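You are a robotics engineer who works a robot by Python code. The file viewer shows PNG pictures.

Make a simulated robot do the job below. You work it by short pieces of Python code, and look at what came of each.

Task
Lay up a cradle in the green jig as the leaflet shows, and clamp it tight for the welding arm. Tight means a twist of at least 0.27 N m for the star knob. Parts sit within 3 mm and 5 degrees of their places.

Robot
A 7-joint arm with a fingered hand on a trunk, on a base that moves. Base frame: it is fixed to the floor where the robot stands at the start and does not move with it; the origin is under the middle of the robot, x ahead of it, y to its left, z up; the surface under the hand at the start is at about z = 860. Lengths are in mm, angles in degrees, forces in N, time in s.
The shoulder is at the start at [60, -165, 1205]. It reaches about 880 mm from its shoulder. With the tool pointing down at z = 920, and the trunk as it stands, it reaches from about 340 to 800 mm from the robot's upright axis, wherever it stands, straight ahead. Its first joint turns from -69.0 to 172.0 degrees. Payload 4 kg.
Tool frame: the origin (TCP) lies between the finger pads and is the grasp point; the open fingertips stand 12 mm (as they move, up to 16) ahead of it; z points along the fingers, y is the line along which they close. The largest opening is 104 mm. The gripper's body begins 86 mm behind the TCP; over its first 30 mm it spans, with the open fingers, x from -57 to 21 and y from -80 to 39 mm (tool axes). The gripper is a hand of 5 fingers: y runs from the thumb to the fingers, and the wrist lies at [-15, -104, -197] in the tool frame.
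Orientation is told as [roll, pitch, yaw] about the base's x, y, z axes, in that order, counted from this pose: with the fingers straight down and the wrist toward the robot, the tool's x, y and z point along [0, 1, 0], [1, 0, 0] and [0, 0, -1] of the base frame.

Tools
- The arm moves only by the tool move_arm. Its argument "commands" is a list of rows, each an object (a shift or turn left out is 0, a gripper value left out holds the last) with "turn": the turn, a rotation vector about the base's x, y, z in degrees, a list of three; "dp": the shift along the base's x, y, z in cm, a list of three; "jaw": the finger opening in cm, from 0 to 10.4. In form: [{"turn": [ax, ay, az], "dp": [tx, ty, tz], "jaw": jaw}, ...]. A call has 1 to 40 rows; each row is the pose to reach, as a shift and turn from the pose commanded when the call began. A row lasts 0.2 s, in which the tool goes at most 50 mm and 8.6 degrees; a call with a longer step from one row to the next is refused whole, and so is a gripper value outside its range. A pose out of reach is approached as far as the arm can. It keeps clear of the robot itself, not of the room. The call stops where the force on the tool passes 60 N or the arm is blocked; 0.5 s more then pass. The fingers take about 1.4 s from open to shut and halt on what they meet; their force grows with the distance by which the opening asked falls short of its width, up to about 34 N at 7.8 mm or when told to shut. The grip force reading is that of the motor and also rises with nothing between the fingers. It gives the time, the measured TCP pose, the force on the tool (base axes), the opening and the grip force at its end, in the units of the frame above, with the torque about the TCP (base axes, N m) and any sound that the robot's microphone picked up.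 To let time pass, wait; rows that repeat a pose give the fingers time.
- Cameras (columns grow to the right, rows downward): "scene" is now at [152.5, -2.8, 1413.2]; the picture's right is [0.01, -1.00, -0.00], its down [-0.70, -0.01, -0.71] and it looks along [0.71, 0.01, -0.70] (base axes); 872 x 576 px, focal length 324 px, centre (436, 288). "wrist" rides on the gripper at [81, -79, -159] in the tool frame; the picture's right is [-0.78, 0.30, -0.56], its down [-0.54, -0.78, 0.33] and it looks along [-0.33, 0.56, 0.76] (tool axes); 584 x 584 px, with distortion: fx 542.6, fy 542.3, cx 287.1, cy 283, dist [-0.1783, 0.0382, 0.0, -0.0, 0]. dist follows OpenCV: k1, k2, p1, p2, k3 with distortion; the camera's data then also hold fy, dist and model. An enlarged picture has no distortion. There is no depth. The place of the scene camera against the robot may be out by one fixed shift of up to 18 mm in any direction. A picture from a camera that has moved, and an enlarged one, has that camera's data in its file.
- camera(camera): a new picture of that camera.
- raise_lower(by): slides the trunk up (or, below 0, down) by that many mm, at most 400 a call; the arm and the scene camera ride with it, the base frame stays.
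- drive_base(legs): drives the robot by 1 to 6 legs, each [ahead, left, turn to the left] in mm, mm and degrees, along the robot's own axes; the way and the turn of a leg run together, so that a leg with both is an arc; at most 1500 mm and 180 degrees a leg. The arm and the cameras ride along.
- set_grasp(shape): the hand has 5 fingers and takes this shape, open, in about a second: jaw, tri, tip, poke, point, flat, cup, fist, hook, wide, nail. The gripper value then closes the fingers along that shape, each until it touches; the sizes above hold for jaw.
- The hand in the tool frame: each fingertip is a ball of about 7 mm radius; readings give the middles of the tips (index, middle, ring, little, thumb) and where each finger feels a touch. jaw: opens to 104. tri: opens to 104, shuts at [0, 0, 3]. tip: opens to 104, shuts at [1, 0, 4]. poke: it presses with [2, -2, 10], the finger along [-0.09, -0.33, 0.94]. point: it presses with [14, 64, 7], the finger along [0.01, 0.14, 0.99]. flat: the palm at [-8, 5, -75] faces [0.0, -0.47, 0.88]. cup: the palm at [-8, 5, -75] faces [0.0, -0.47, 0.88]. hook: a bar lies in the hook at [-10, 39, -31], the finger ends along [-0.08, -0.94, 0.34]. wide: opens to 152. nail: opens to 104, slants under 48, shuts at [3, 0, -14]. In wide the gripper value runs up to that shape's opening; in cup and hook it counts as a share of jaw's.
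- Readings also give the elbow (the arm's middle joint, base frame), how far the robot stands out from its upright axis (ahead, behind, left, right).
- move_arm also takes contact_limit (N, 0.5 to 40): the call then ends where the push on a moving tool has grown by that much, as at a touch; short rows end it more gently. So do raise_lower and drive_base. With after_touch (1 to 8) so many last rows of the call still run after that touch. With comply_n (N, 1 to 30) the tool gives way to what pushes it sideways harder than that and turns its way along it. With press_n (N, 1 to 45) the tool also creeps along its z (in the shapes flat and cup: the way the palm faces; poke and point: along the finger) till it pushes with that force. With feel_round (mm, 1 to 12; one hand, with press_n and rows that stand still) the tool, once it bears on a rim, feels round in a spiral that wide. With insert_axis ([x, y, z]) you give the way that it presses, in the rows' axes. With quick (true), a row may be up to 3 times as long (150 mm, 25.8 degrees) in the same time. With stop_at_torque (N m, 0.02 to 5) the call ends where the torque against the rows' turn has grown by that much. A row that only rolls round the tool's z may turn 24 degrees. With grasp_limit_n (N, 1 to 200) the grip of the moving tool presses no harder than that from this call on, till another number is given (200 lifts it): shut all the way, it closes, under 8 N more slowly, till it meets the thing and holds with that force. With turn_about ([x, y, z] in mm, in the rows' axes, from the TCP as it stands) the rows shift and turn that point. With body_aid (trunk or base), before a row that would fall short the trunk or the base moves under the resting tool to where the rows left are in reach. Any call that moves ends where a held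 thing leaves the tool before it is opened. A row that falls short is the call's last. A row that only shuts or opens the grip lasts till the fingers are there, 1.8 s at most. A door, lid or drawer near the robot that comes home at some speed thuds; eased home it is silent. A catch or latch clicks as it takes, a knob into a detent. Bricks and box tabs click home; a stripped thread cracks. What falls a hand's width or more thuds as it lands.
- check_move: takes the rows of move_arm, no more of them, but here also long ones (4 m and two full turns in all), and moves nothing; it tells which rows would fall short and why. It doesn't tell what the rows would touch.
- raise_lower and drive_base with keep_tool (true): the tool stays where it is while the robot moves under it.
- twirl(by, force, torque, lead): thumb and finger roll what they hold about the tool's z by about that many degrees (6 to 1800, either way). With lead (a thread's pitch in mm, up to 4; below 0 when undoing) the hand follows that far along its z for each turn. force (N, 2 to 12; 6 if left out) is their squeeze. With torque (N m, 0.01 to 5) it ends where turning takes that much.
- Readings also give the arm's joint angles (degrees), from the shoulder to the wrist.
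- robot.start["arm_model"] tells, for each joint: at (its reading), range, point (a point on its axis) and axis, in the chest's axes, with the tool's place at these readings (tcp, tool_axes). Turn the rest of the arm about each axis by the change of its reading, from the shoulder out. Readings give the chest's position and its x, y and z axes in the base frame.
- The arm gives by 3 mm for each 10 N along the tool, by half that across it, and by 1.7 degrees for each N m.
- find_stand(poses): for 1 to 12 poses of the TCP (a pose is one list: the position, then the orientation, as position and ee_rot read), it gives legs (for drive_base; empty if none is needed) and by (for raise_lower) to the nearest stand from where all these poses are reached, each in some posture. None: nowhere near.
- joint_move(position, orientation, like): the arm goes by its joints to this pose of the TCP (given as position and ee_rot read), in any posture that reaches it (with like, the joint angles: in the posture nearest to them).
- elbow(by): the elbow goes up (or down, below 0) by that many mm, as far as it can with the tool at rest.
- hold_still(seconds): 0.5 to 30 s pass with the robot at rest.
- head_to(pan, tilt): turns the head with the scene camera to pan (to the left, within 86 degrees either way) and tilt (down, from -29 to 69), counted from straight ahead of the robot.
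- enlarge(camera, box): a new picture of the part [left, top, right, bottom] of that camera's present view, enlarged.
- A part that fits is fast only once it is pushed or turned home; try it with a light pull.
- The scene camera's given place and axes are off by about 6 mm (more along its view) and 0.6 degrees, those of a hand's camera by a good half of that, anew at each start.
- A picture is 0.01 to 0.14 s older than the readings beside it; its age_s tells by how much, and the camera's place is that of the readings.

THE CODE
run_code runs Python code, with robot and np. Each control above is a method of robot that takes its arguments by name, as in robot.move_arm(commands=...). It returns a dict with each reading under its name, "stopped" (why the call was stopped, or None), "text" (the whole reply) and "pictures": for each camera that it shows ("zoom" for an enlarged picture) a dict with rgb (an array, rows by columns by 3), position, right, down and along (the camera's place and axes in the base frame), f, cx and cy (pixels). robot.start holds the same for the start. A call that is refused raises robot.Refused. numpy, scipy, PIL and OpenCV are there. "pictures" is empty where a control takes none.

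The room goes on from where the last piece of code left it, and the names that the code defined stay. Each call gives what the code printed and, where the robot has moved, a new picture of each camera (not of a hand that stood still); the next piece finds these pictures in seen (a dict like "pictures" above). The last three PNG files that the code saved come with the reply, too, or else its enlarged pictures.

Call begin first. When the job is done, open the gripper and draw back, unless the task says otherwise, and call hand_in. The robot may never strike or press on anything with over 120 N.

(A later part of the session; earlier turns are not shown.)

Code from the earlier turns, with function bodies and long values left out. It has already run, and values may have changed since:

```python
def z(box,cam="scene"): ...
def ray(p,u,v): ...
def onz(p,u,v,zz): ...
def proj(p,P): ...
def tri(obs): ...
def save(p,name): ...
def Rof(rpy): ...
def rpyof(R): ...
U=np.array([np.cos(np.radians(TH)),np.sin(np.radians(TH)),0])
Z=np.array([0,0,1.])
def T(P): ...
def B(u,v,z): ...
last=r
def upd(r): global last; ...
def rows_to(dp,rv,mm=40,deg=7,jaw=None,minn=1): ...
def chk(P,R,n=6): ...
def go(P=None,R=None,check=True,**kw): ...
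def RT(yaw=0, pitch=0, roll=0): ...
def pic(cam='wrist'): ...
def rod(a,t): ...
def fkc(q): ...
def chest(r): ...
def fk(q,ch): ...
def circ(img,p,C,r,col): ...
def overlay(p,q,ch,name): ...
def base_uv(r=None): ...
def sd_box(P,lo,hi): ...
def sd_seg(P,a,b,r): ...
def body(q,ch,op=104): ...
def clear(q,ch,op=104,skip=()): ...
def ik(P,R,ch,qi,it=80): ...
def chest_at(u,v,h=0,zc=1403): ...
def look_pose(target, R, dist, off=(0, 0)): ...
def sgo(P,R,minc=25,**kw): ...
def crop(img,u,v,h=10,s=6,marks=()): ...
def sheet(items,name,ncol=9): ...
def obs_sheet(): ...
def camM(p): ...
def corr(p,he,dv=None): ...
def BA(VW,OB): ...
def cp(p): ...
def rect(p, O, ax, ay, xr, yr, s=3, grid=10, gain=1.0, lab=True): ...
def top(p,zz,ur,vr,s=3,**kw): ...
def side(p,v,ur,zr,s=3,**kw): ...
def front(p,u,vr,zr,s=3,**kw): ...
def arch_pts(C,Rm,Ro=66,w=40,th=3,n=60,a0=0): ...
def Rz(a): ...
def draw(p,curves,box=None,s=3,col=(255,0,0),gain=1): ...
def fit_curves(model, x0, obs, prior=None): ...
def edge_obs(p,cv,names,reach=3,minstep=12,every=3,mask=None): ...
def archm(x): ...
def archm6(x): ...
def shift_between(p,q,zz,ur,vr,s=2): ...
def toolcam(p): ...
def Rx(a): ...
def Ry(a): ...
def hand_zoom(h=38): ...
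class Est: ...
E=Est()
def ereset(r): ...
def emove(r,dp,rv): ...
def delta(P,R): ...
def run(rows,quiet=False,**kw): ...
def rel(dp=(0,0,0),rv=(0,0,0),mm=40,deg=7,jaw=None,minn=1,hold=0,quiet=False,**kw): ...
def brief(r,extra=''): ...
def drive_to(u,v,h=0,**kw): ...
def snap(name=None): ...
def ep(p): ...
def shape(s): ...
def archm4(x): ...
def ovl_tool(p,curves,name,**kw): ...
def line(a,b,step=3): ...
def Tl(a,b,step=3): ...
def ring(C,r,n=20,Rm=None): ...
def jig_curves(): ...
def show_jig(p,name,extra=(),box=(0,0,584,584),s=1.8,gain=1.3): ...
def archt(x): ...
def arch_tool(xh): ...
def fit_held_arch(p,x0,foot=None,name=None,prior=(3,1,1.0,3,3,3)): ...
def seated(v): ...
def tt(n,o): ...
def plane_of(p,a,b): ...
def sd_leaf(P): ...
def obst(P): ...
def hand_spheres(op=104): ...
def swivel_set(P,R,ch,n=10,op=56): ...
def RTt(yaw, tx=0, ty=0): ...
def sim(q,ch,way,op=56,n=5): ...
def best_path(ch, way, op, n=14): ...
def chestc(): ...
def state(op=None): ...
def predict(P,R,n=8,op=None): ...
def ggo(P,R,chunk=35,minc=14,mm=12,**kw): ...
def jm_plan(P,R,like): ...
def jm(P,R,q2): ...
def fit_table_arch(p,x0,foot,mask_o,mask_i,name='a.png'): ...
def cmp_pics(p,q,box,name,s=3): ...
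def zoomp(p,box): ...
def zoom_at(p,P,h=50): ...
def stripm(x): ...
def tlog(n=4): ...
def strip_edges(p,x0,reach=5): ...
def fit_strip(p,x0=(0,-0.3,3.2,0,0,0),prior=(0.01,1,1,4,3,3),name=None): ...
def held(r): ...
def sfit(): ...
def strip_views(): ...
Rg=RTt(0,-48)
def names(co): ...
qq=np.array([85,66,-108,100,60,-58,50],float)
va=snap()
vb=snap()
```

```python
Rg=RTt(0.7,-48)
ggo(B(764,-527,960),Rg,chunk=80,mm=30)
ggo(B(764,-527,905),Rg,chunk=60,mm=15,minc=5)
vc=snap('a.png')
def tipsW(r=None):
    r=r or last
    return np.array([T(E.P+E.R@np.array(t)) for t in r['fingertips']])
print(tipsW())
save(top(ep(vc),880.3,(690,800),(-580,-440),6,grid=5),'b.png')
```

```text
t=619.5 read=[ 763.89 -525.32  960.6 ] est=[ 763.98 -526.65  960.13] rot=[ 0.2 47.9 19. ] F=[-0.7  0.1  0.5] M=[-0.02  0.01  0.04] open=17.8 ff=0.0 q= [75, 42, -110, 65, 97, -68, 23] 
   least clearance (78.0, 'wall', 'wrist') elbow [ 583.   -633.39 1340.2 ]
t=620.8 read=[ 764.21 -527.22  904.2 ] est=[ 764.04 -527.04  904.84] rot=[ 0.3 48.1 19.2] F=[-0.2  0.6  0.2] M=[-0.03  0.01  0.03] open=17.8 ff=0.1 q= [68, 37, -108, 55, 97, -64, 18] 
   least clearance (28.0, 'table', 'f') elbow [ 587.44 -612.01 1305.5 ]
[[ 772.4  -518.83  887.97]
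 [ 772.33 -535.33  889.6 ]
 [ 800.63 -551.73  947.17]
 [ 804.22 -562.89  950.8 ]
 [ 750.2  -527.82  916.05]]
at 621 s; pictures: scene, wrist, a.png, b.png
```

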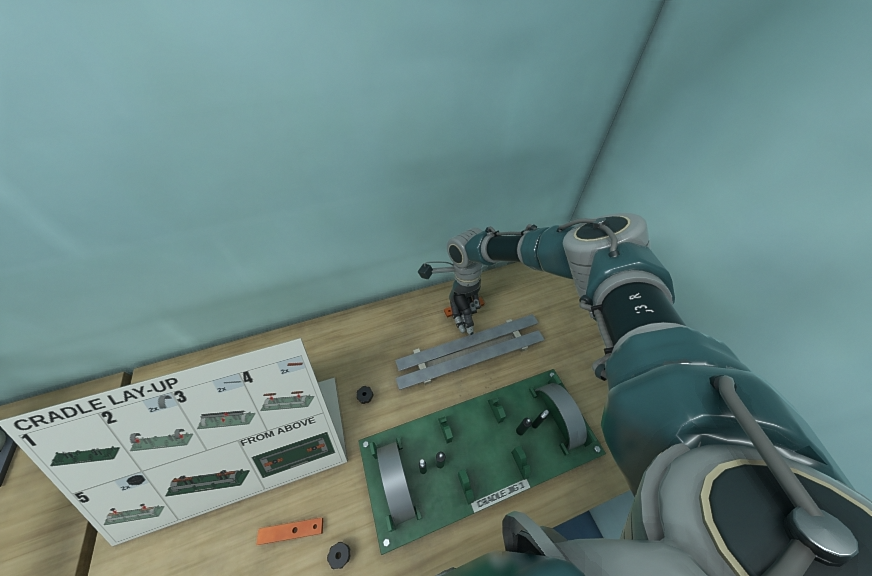

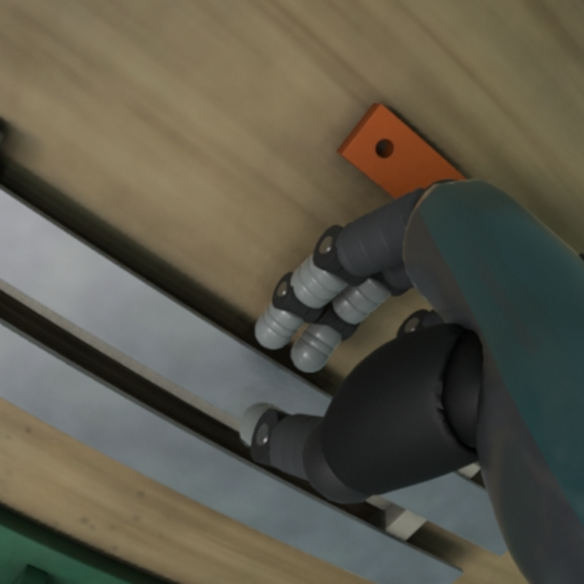

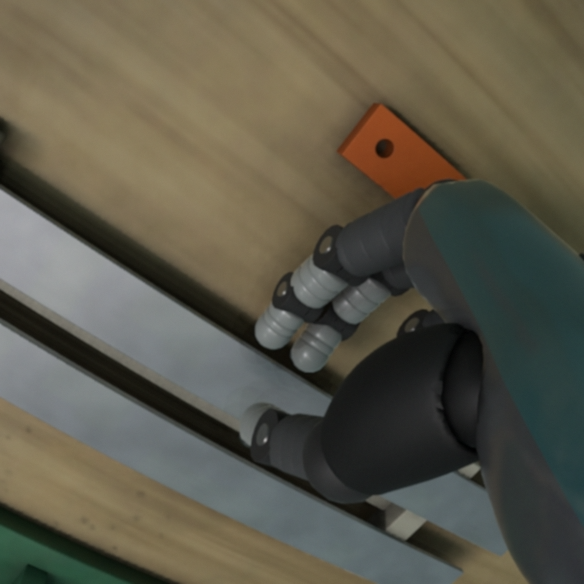

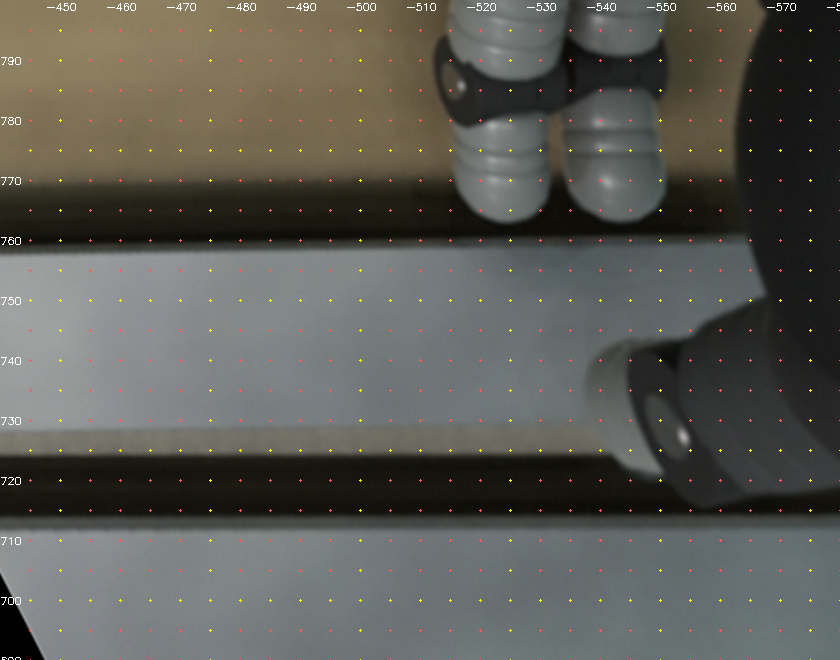

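```python
r=rel((0,0,-14),mm=5,contact_limit=4)
r=rel((0,0,-10),mm=1,contact_limit=2.5)
print(tipsW())
vd=snap()
save(top(ep(vd),880.3,(690,800),(-580,-440),6,grid=5),'b.png')
```

```text
t=622.4 read=[ 765.15 -525.64  891.1 ] est=[ 764.23 -526.8   890.88] rot=[ 0.3 48.1 19.1] F=[0.4 0.4 1. ] M=[-0.02  0.03  0.01] open=17.8 ff=0.1 q= [66, 35, -108, 52, 97, -63, 17] 
t=624.2 read=[ 764.62 -526.3   888.1 ] est=[ 764.23 -526.8   888.1 ] rot=[ 0.3 47.9 19. ] F=[0.6 0.3 0.2] M=[ 0.   -0.02 -0.02] open=18.4 ff=0.0 STOP: stopped in row 7: the force on the tool changed by as much as was asked; the commanded pos q= [66, 34, -110, 51, 99, -62, 16] 
[[ 772.59 -518.59  871.23]
 [ 773.32 -535.88  873.17]
 [ 800.83 -551.51  930.41]
 [ 804.41 -562.68  934.04]
 [ 750.39 -527.58  899.31]]
at 625 s; pictures: scene, wrist, b.png
```

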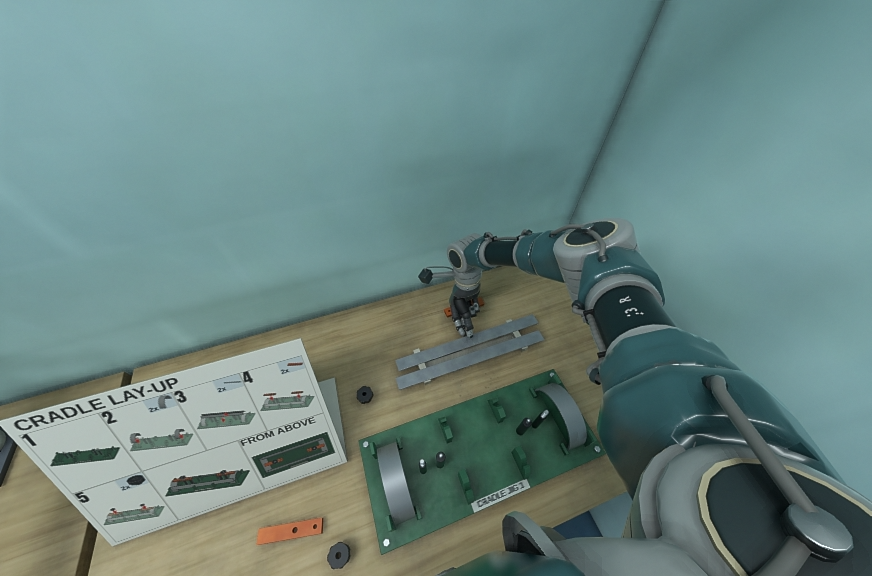

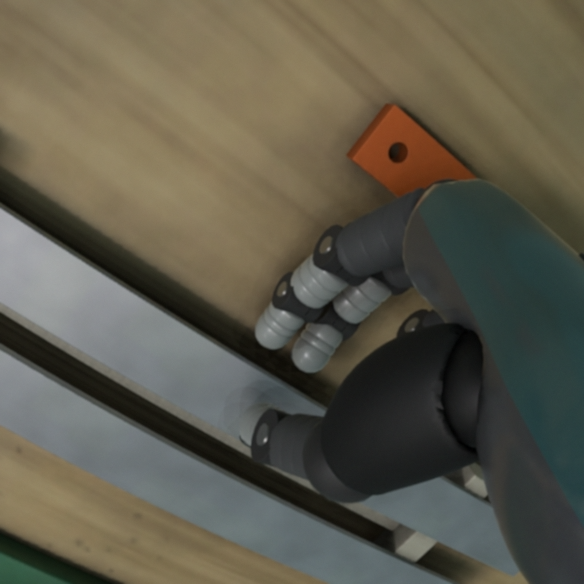

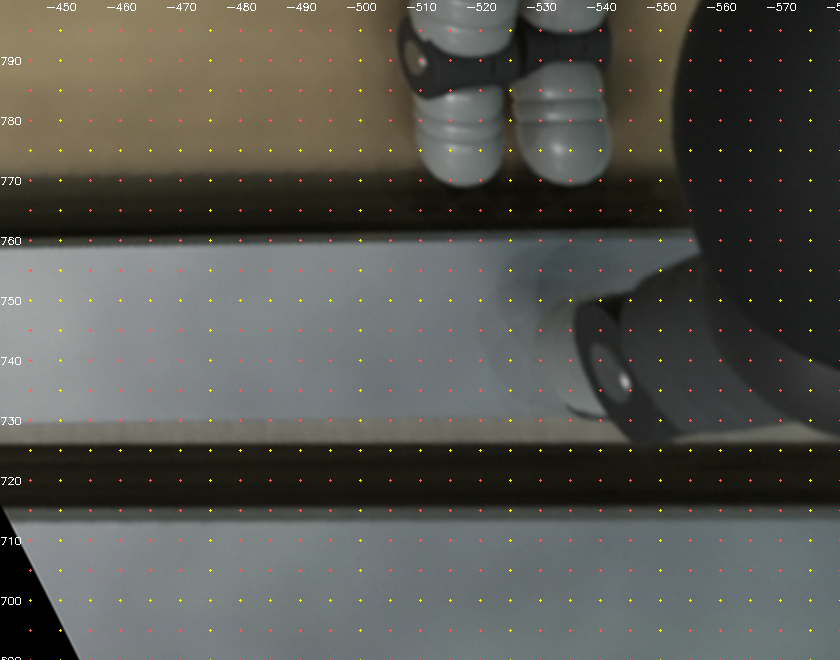

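```python
r=rel((0,0,-2),mm=1,hold=3)
print(r.get('touch'),r['fingertips']);print(tipsW())
r=rel((0,0,-1.5),mm=1,hold=3)
print(r.get('touch'),r['fingertips']);print(tipsW())
print(r['text'])
r=rel((0,0,5),mm=2,hold=1)
print(r.get('touch'),r['fingertips']);print(tipsW())
```

```text
t=625.8 read=[ 764.65 -526.52  887.5 ] est=[ 764.38 -526.71  886.59] rot=[ 0.3 47.9 19. ] F=[-0.2 -0.1  0.1] M=[-0.01  0.   -0.04] open=18.4 ff=0.1 | mean force: [-0.17, 0.04, 0.18] q= [66, 34, -110, 51, 99, -62, 16] 
None [[8.1, 18.2, 5.0], [-9.2, 16.9, 4.5], [-25.1, -7.2, -55.3], [-36.3, -7.6, -60.3], [-0.6, -17.6, 2.8]]
[[ 772.74 -518.49  869.72]
 [ 772.44 -535.79  871.  ]
 [ 800.95 -551.45  928.9 ]
 [ 804.52 -562.61  932.52]
 [ 750.53 -527.48  897.79]]
t=627.3 read=[ 762.63 -527.86  886.6 ] est=[ 764.38 -526.71  885.09] rot=[ 0.1 47.8 18.9] F=[ 0.4 -0.4  2.8] M=[ 0.02 -0.06 -0.04] open=18.3 ff=0.0 | mean force: [0.55, 0.23, 2.21] | touch: [None, [-7.5, 36.0, -2.0], None, None, None] q= [66, 34, -110, 51, 99, -62, 16] 
[None, [-7.5, 36.0, -2.0], None, None, None] [[8.1, 18.2, 5.0], [-8.1, 16.1, 2.9], [-25.1, -7.2, -55.3], [-36.3, -7.6, -60.3], [-0.6, -17.6, 2.8]]
[[ 772.74 -518.49  868.22]
 [ 773.08 -534.69  871.17]
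 [ 800.95 -551.45  927.4 ]
 [ 804.52 -562.61  931.02]
 [ 750.53 -527.48  896.29]]
time_s: 627.3
position: [889.8, -261.7, 886.6]
ee_rot: [0.1, 47.8, 18.9]
ft_force: [0.4, -0.4, 2.8]
mean force: [0.55, 0.23, 2.21]
ft_torque: [0.02, -0.06, -0.04]
opening: 18.3
finger_force: 0.0
shape: tri
fingertips: [[8.1, 18.2, 5.0], [-8.1, 16.1, 2.9], [-25.1, -7.2, -55.3], [-36.3, -7.6, -60.3], [-0.6, -17.6, 2.8]]
touch: [-, [-7.5, 36.0, -2.0], -, -, -]
joint angles: [66.3, 34.5, -109.8, 51.3, 98.7, -62.1, 16.2]
elbow: [748.2, -383.9, 1295.5]
joints allow a turn about the tool's z of: [70.0, -30.0]
trunk travel left (down, up): [-913.0, -3.0]
robot x, y, heading: [331.5, -160.6, 18.4]
stands out: [625.0, 240.0, 240.0, 418.0]
chest position: [339.2, -165.6, 1417.5]
chest axes: [[0.9487, 0.3162, -0.0027], [-0.3162, 0.9487, 0.0029], [0.0035, -0.0019, 1.0]]
head pan, tilt: [-19.9, 52.0]
t=628.3 read=[ 764.33 -525.89  889.8 ] est=[ 764.36 -526.49  890.01] rot=[ 0.3 47.8 19. ] F=[0.2 0.5 0.2] M=[ 0.02 -0.01  0.02] open=18.4 ff=0.1 q= [67, 35, -110, 52, 99, -63, 17] 
None [[8.1, 18.2, 5.0], [-8.3, 18.1, 4.4], [-25.1, -7.2, -55.3], [-36.3, -7.6, -60.3], [-0.6, -17.6, 2.8]]
[[ 772.74 -518.27  873.16]
 [ 773.3  -534.67  873.61]
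 [ 800.91 -551.26  932.33]
 [ 804.48 -562.43  935.96]
 [ 750.51 -527.26  901.21]]
at 628 s; pictures: scene, wrist
```

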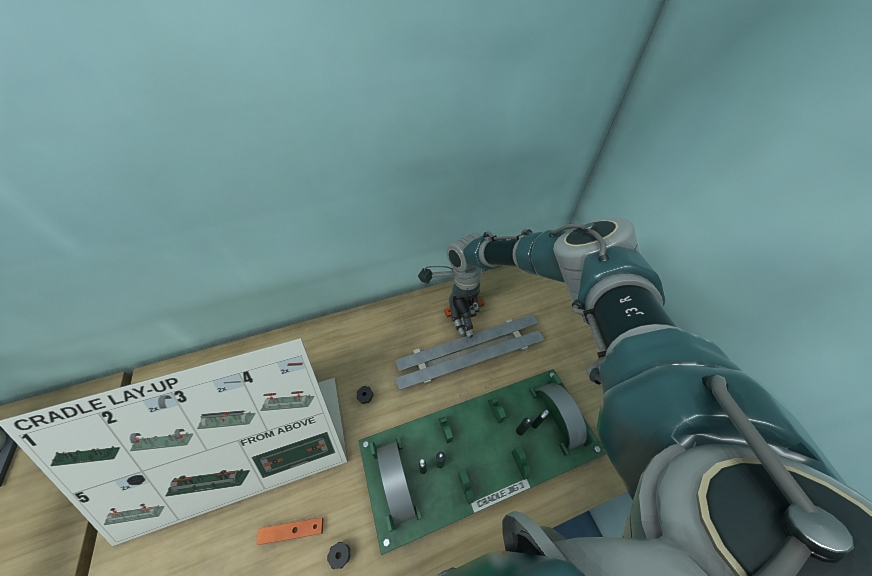

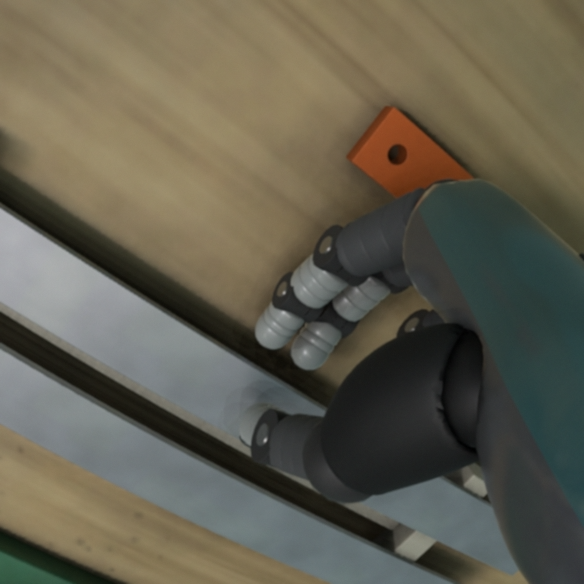

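```python
FC=np.array([0,17.9,4.7])
def gof(u,v,z,R_,**kw): return go(B(u,v,z)-R_@FC,R_,**kw)
R37=RTt(0.8,-37)
r=gof(773,-527,876,R37,mm=3,deg=3)
print(tipsW())
r=rel((0,0,-11),mm=0.7,contact_limit=2)
print(r.get('touch'));print(tipsW())
```

```text
t=629.6 read=[ 759.84 -527.04  892.3 ] est=[ 761.16 -527.13  890.91] rot=[-0.4 36.8 18.9] F=[-0.1  0.5  0.6] M=[0.02 0.   0.  ] open=18.4 ff=0.1 q= [69, 43, -112, 69, 87, -51, 29] 
[[ 772.58 -518.88  875.97]
 [ 772.62 -536.88  878.02]
 [ 789.02 -551.81  939.44]
 [ 791.87 -562.97  943.68]
 [ 745.43 -527.95  899.26]]
t=633.6 read=[ 761.17 -528.74  883.  ] est=[ 761.16 -527.13  883.  ] rot=[-0.3 37.  19. ] F=[-1.3  0.2  0.7] M=[0.02 0.02 0.01] open=17.8 ff=0.0 STOP: stopped in row 16: the force on the tool changed by as much as was asked; the commanded po q= [68, 42, -112, 67, 87, -50, 29] 
None
[[ 772.58 -518.88  868.05]
 [ 772.62 -536.88  870.11]
 [ 789.02 -551.81  931.53]
 [ 791.87 -562.97  935.77]
 [ 745.43 -527.95  891.35]]
at 634 s; pictures: scene, wrist
```

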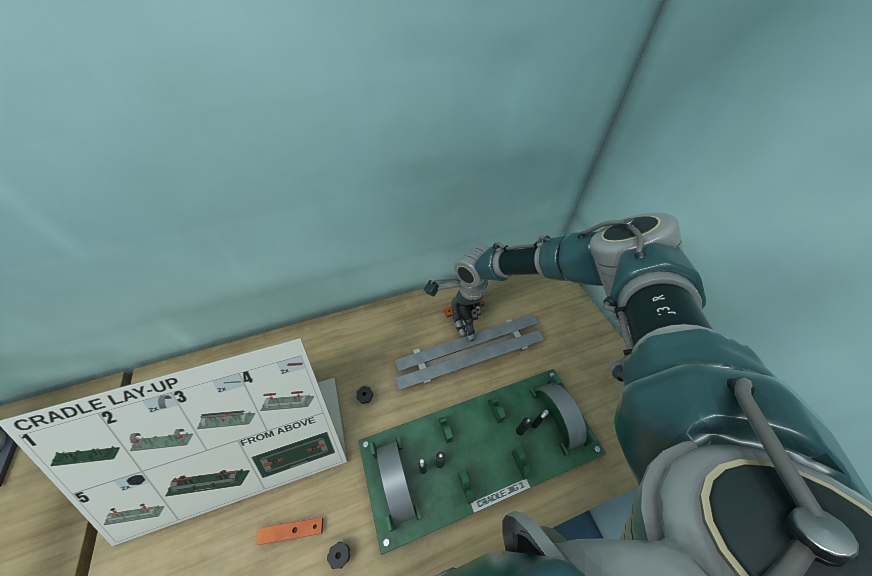

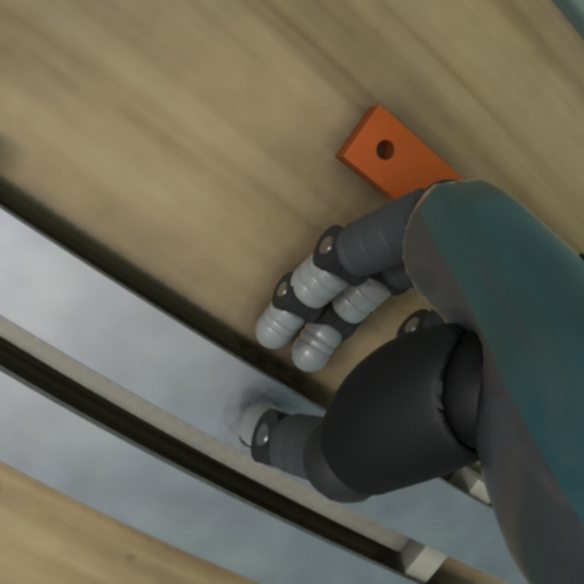

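```python
for k_ in range(3):
    r=rel((0,0,-0.6),mm=1,hold=3,quiet=True)
    print(T(E.P),r['mean force'],r.get('touch'),r['fingertips'][:2])
    if r['mean force'][2]>0.7: break
```

```text
[ 761.16 -527.13  882.4 ] [0.4, -0.12, -0.07] None [[8.1, 18.2, 5.0], [-9.9, 16.8, 3.5]]
[ 761.16 -527.13  881.8 ] [-0.06, -0.15, -0.19] None [[8.1, 18.2, 5.0], [-9.9, 16.8, 3.5]]
[ 761.16 -527.13  881.2 ] [-0.25, -0.21, -0.33] None [[8.1, 18.2, 5.0], [-9.9, 16.8, 3.5]]
at 636 s; pictures: scene, wrist
```

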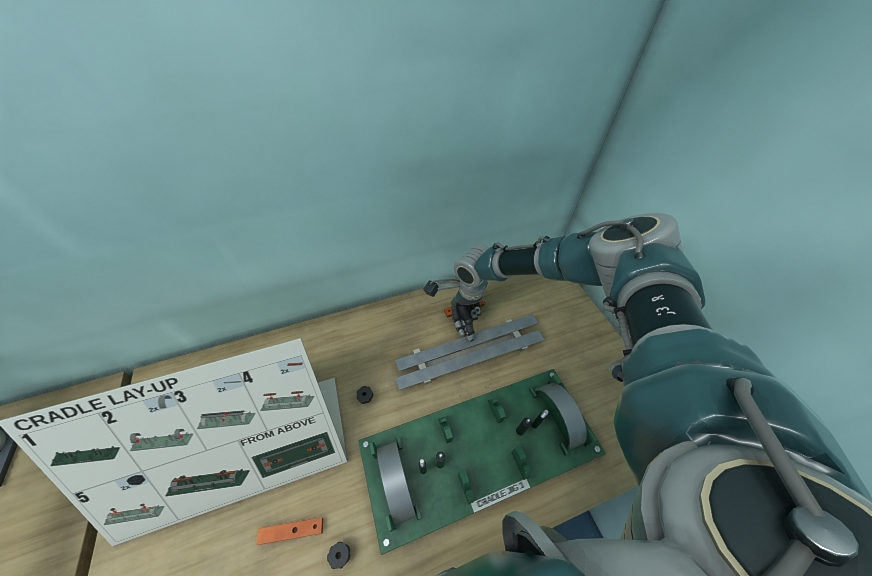

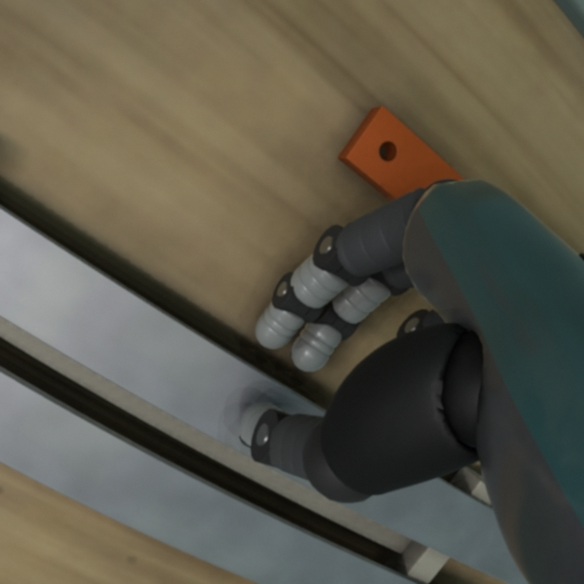

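```python
for k_ in range(5):
    r=rel((0,0,-0.6),mm=1,hold=3,quiet=True)
    print(T(E.P),T(r['position']),r['mean force'],r.get('touch'),r['fingertips'][:2])
    if r['mean force'][2]>0.7: break
```

```text
[ 761.16 -527.13  880.6 ] [ 760.29 -527.92  881.2 ] [-0.03, 0.44, 0.84] [None, [-7.5, 36.2, 1.0], None, None, None] [[8.1, 18.2, 5.0], [-9.9, 16.8, 3.5]]
at 637 s; pictures: scene, wrist
```

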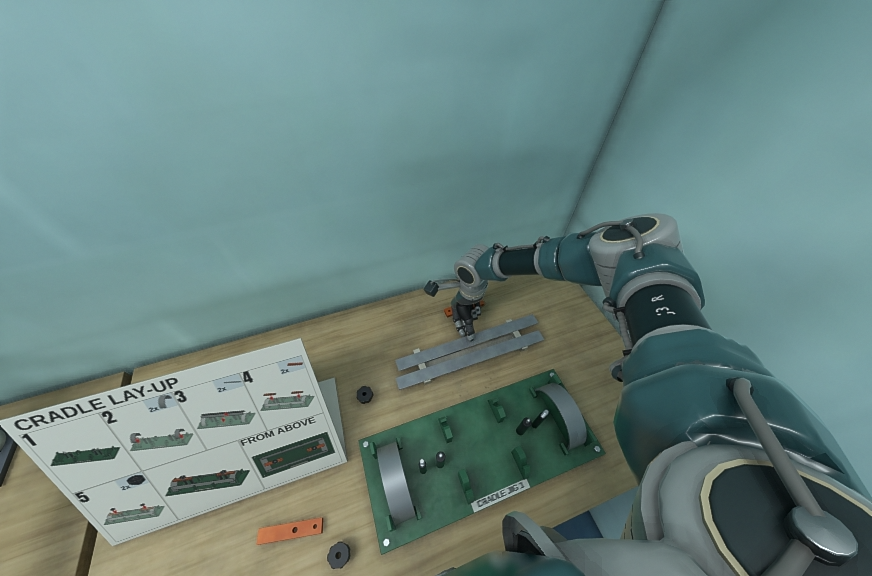

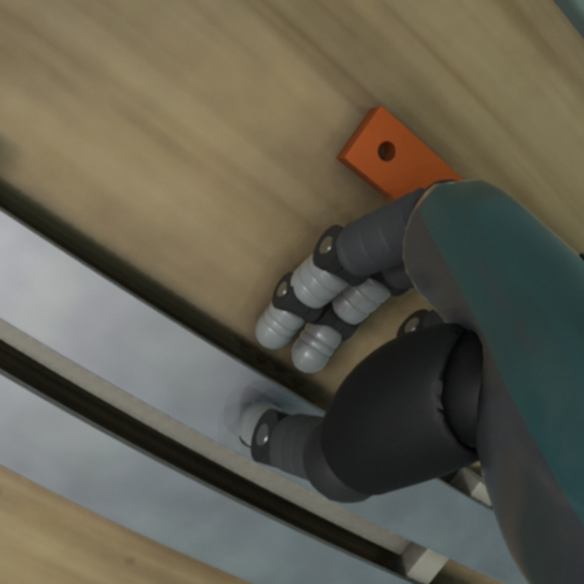

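```python
E.P=E.P+Z*1.5
fcw=T(E.P+E.R@FC);print(fcw)
R35=RTt(0.8,-35)
r=gof(fcw[0],-527,fcw[2]+0.1,R35,mm=2,deg=1,hold=3)
ve=snap()
r=rel(U*-14,mm=2,hold=3)
print(r.get('touch'));print(tipsW())
vf=snap()
save(np.vstack([top(ep(ve),880.3,(715,790),(-580,-440),6,grid=5),top(ep(vf),880.3,(715,790),(-580,-440),6,grid=5)]),'b.png')
```

```text
[ 772.64 -526.98  867.58]
t=638.3 read=[ 759.72 -527.1   882.4 ] est=[ 760.34 -527.14  882.01] rot=[-0.3 34.9 19. ] F=[0.7 0.3 0.8] M=[-0.05  0.    0.01] open=18.2 ff=0.0 | mean force: [-0.19, 0.0, 0.27] q= [68, 43, -112, 70, 84, -48, 31] 
t=641.1 read=[ 746.47 -527.67  882.6 ] est=[ 746.37 -527.28  882.16] rot=[-0.3 34.9 19. ] F=[0.  0.  0.2] M=[0.01 0.   0.01] open=18.2 ff=0.0 | mean force: [0.42, 0.1, 0.0] q= [68, 45, -113, 73, 82, -48, 34] 
None
[[ 758.3  -519.02  867.62]
 [ 758.03 -536.53  868.98]
 [ 772.53 -551.97  931.62]
 [ 775.23 -563.13  935.96]
 [ 730.36 -528.1   889.96]]
at 642 s; pictures: scene, wrist, b.png
```

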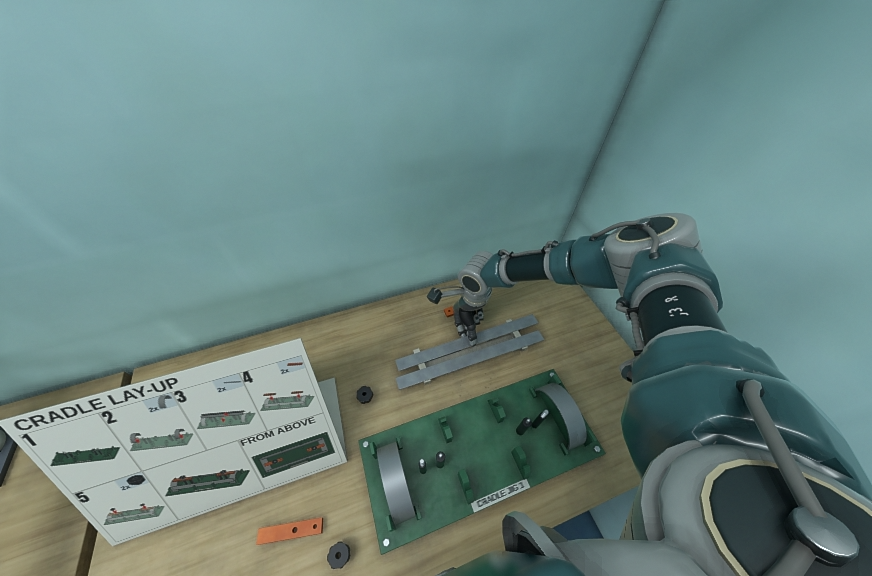

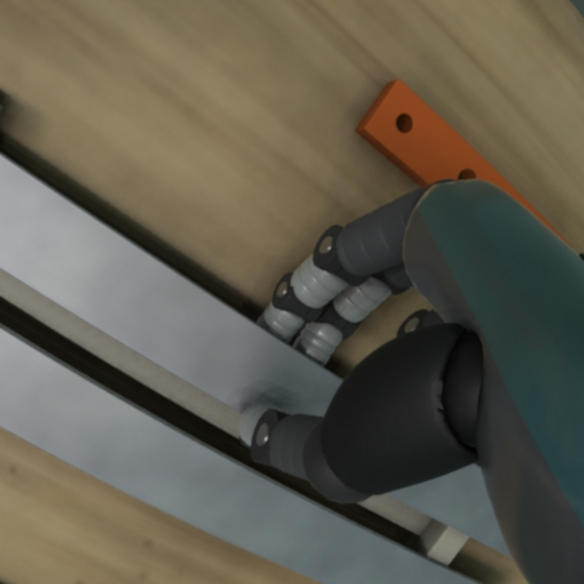

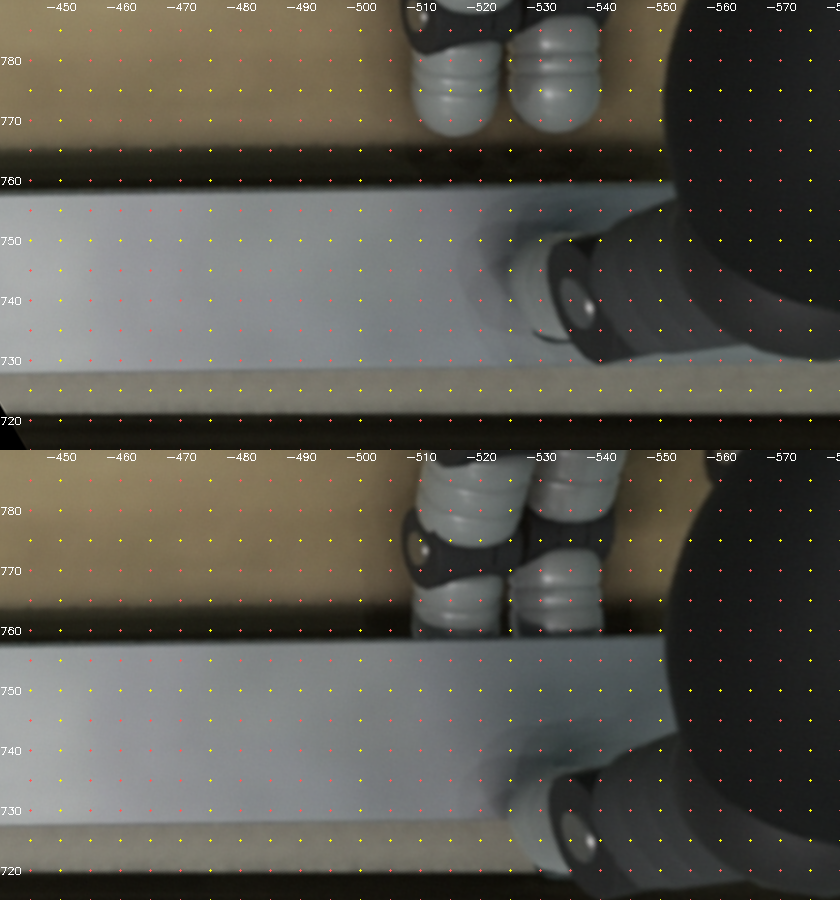

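```python
r=rel(U*-7,mm=2,hold=3)
print(r.get('touch'));print(tipsW())
ve=snap()
fcw=T(E.P+E.R@FC);print(fcw)
r=gof(fcw[0],-527,fcw[2]+5.5,RTt(0.8,-47),mm=1,deg=2,hold=3)
print(r.get('touch'));print(tipsW())
vf=snap()
save(np.vstack([top(ep(ve),880.3,(715,790),(-580,-440),6,grid=5),top(ep(vf),880.3,(715,790),(-580,-440),6,grid=5)]),'b.png')
```

```text
t=643.1 read=[ 739.89 -527.81  882.8 ] est=[ 739.48 -527.39  882.3 ] rot=[-0.3 35.  19. ] F=[-0.5  0.5 -1.4] M=[-0.01  0.02 -0.03] open=19.3 ff=0.0 | mean force: [-0.11, 0.34, -1.3] | touch: [[8.9, 16.9, -5.1], None, None, None, None] q= [68, 46, -113, 75, 81, -47, 35] 
[[8.9, 16.9, -5.1], None, None, None, None]
[[ 752.21 -519.33  868.54]
 [ 751.14 -536.64  869.12]
 [ 765.64 -552.06  931.76]
 [ 768.34 -563.22  936.1 ]
 [ 723.47 -528.21  890.09]]
[ 751.45 -527.24  868.18]
t=646.2 read=[ 742.77 -527.08  888.2 ] est=[ 742.7  -527.11  889.64] rot=[-0.4 46.8 18.9] F=[ 0.7  0.2 -2.2] M=[-0.04 -0.01 -0.03] open=18.0 ff=0.0 | mean force: [0.08, -0.26, -1.54] | touch: [[9.3, 12.9, -1.3], [-8.3, 12.2, -0.1], None, None, None] q= [67, 39, -110, 61, 94, -60, 22] 
[[9.3, 12.9, -1.3], [-8.3, 12.2, -0.1], None, None, None]
[[ 751.17 -518.4   874.27]
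 [ 751.36 -536.4   874.35]
 [ 778.57 -551.69  932.64]
 [ 782.11 -562.84  936.35]
 [ 728.65 -527.91  900.59]]
at 647 s; pictures: scene, wrist, b.png
```

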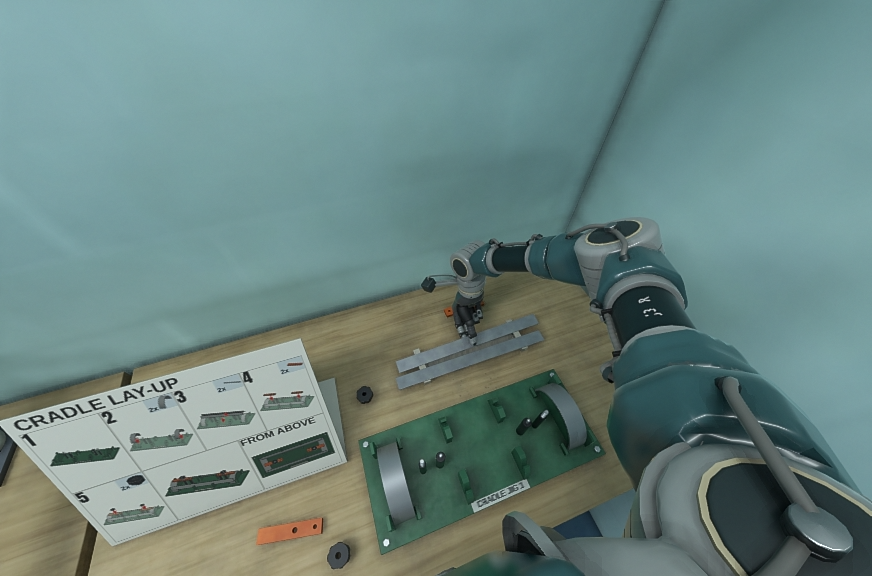

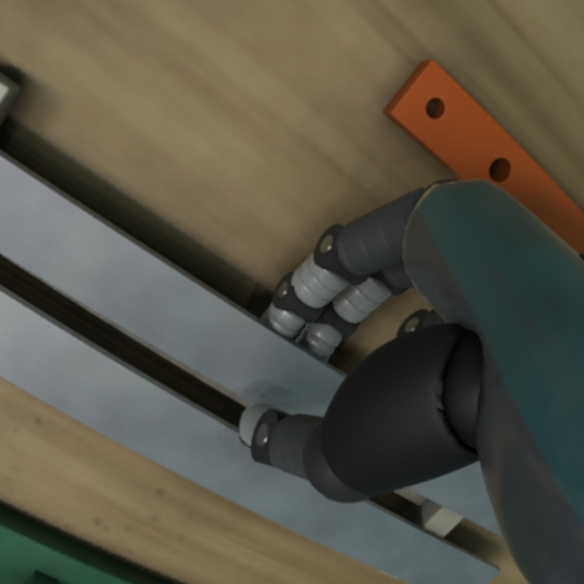

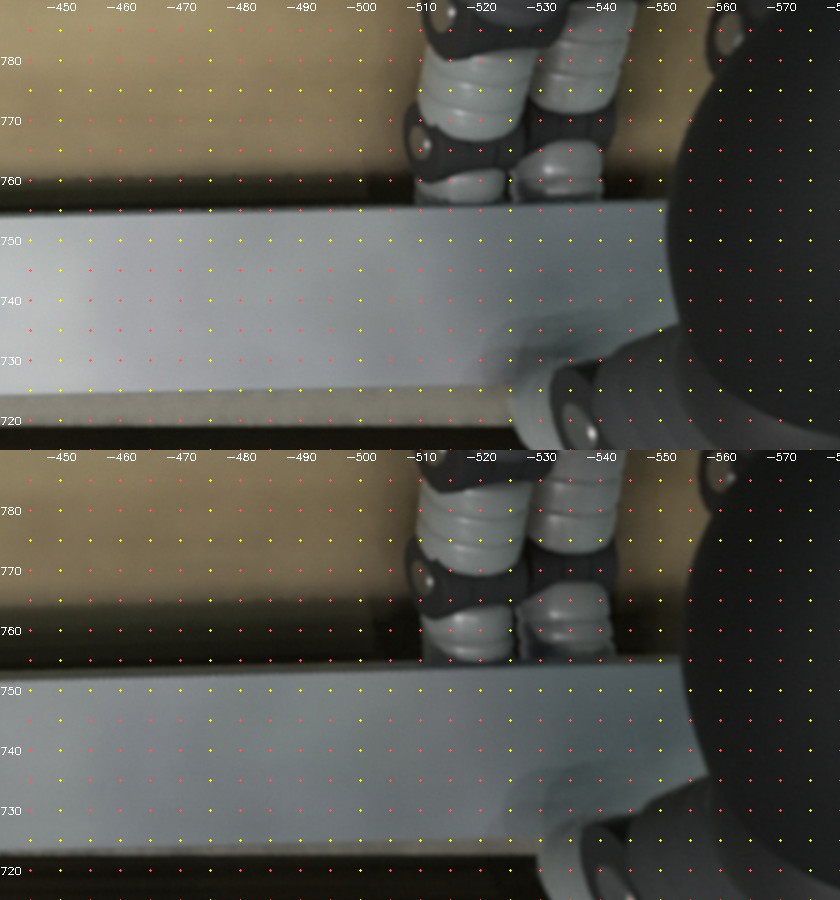

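```python
r=rel((0,0,0),jaw=0,hold=5,grasp_limit_n=5)
print(r.get('touch'),r['fingertips']);print(tipsW())
ve=snap('a.png')
```

```text
t=649.1 read=[ 743.02 -526.95  888.4 ] est=[ 742.7  -527.11  889.64] rot=[-0.3 46.8 18.9] F=[0.3 0.5 0.2] M=[ 0.02  0.01 -0.01] open=9.2 ff=4.7 | mean force: [-0.1, 0.05, -0.7] | touch: [[8.0, 10.2, -1.0], [-8.0, 10.0, 0.4], None, None, [1.1, 3.5, 5.5]] q= [67, 39, -110, 61, 94, -60, 22] 
[[8.0, 10.2, -1.0], [-8.0, 10.0, 0.4], None, None, [1.1, 3.5, 5.5]] [[8.2, 13.9, 4.0], [-8.0, 15.3, 2.5], [-24.8, -4.3, -64.3], [-36.5, -6.0, -68.6], [0.8, -2.4, 1.0]]
[[ 749.14 -518.83  876.74]
 [ 751.42 -535.    876.75]
 [ 787.12 -551.27  936.66]
 [ 789.27 -562.93  940.85]
 [ 740.32 -526.35  890.71]]
at 650 s; pictures: scene, wrist, a.png
```

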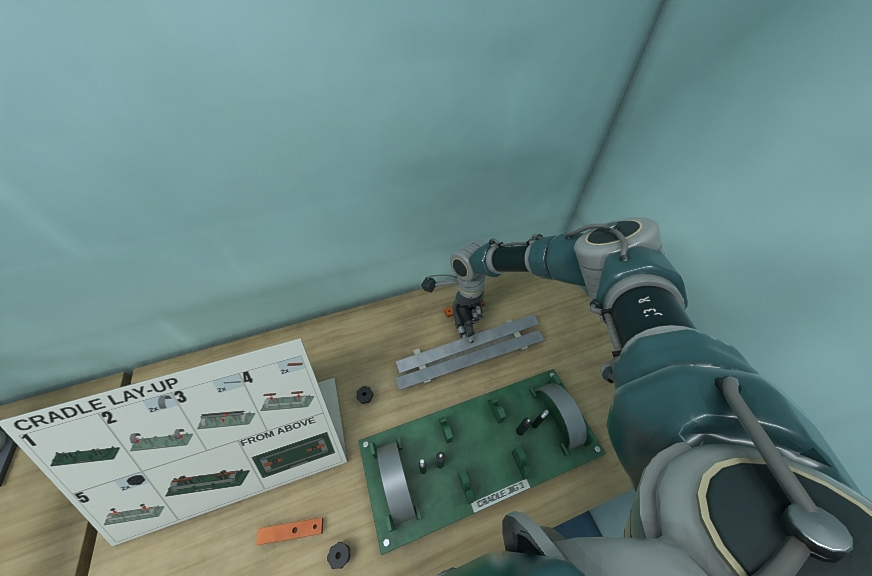

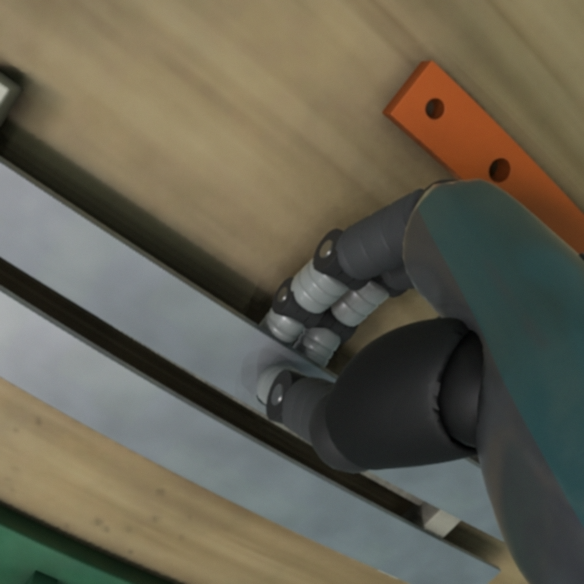

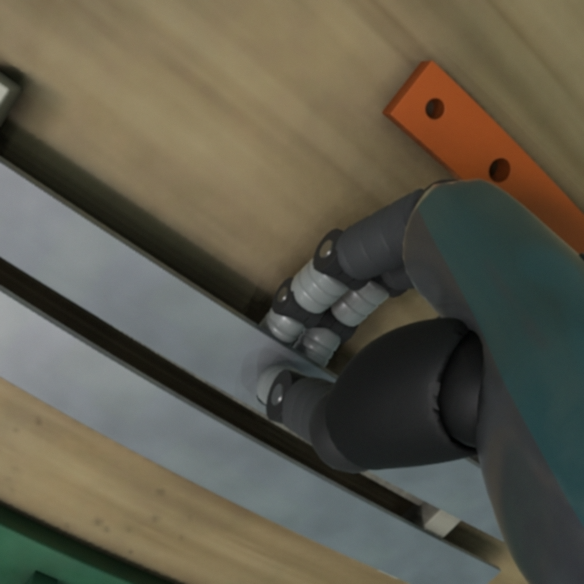

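```python
def gl(r): print('   touch',r.get('touch'),'tips',[r['fingertips'][i] for i in (0,1,4)],'F',r.get('mean force'),'open',r['opening'],'ff',r['finger_force'],r['stopped'])
for k_ in range(3):
    r=rel((0,0,3),mm=1,hold=3,quiet=True);gl(r)
    if r['stopped']: break
ve=snap('a.png')
```

```text
touch [[8.3, 9.2, 1.1], [-9.0, 9.1, 1.0], None, None, [0.0, 3.8, 3.8]] tips [[8.0, 13.9, 4.0], [-8.9, 14.2, 2.8], [-0.2, -1.4, 0.6]] F [0.15, -0.1, -1.66] open 8.7 ff 5.2 None
   touch [[7.6, 8.4, 2.0], [-10.2, 9.1, 1.8], None, None, [0.1, 5.1, 2.9]] tips [[8.0, 13.9, 4.0], [-8.9, 14.2, 2.8], [-0.2, -1.4, 0.6]] F [-0.29, 0.38, -1.75] open 8.6 ff 5.1 None
   touch [[7.5, 7.3, 2.9], [-8.7, 8.9, 1.7], None, None, [0.2, 4.4, 2.3]] tips [[8.0, 13.9, 4.0], [-8.9, 14.2, 2.8], [-0.2, -1.4, 0.6]] F [-0.18, -0.6, -2.02] open 9.0 ff 4.4 None
at 654 s; pictures: scene, wrist, a.png
```

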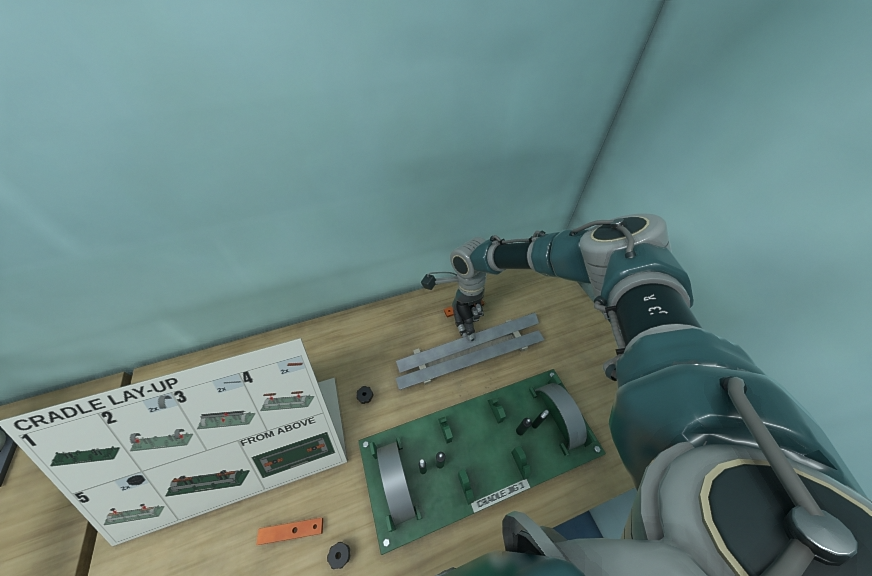

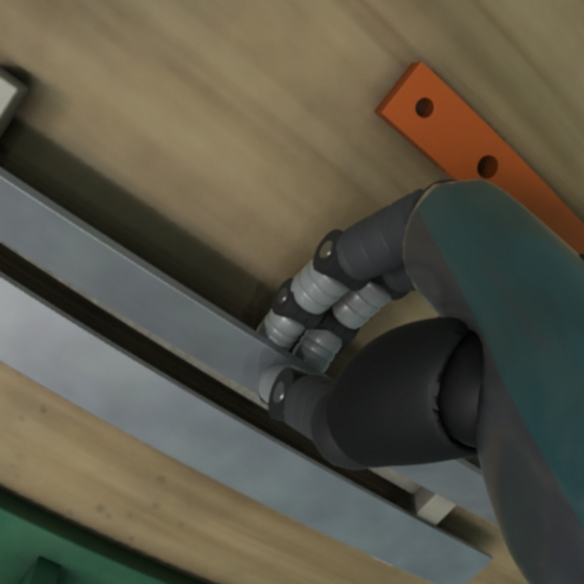

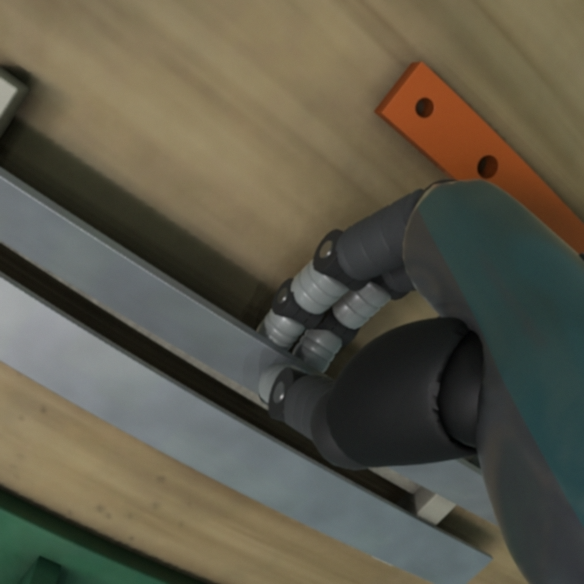

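```python
r=rel((0,0,0),jaw=0,hold=4,grasp_limit_n=10,quiet=True);gl(r)
r=rel((0,0,0),jaw=0,hold=4,grasp_limit_n=16,quiet=True);gl(r)
for k_ in range(3):
    r=rel((0,0,3),mm=1,hold=3,quiet=True);gl(r)
    if r['stopped']: break
ve=snap('a.png')
```

```text
touch [[8.6, 9.5, 3.1], [-9.0, 9.1, 2.6], None, None, [0.4, 5.0, 2.5]] tips [[8.0, 13.9, 4.0], [-8.6, 13.7, 3.2], [0.1, 0.5, 0.4]] F [0.1, -0.48, -1.43] open 6.9 ff 10.1 None
   touch [[9.4, 8.3, 3.6], [-7.9, 8.8, 2.6], None, None, [1.2, 4.7, 2.6]] tips [[9.3, 12.9, 3.2], [-8.6, 13.2, 4.4], [1.0, 0.5, 0.9]] F [0.16, -0.48, -1.83] open 5.5 ff 16.2 None
   touch [[9.0, 9.0, 2.7], [-7.8, 8.4, 2.6], None, None, [1.0, 5.4, 2.1]] tips [[8.4, 13.3, 4.0], [-8.6, 13.2, 4.4], [1.0, 0.5, 0.9]] F [-0.28, 0.14, -3.04] open 5.3 ff 16.0 None
   touch [[7.9, 8.3, 3.3], [-8.2, 7.9, 3.0], None, None, [1.1, 5.4, 2.7]] tips [[7.3, 12.8, 3.4], [-8.1, 12.3, 2.8], [1.0, 0.5, 0.9]] F [-0.36, -0.06, -3.19] open 5.6 ff 16.2 None
   touch [[9.4, 9.4, 3.4], [-8.2, 8.4, 2.8], None, None, [1.4, 3.9, 1.1]] tips [[7.3, 12.8, 3.4], [-8.1, 12.3, 2.8], [1.0, 0.5, 0.9]] F [-0.42, 0.27, -2.81] open 5.8 ff 15.9 None
at 661 s; pictures: scene, wrist, a.png
```

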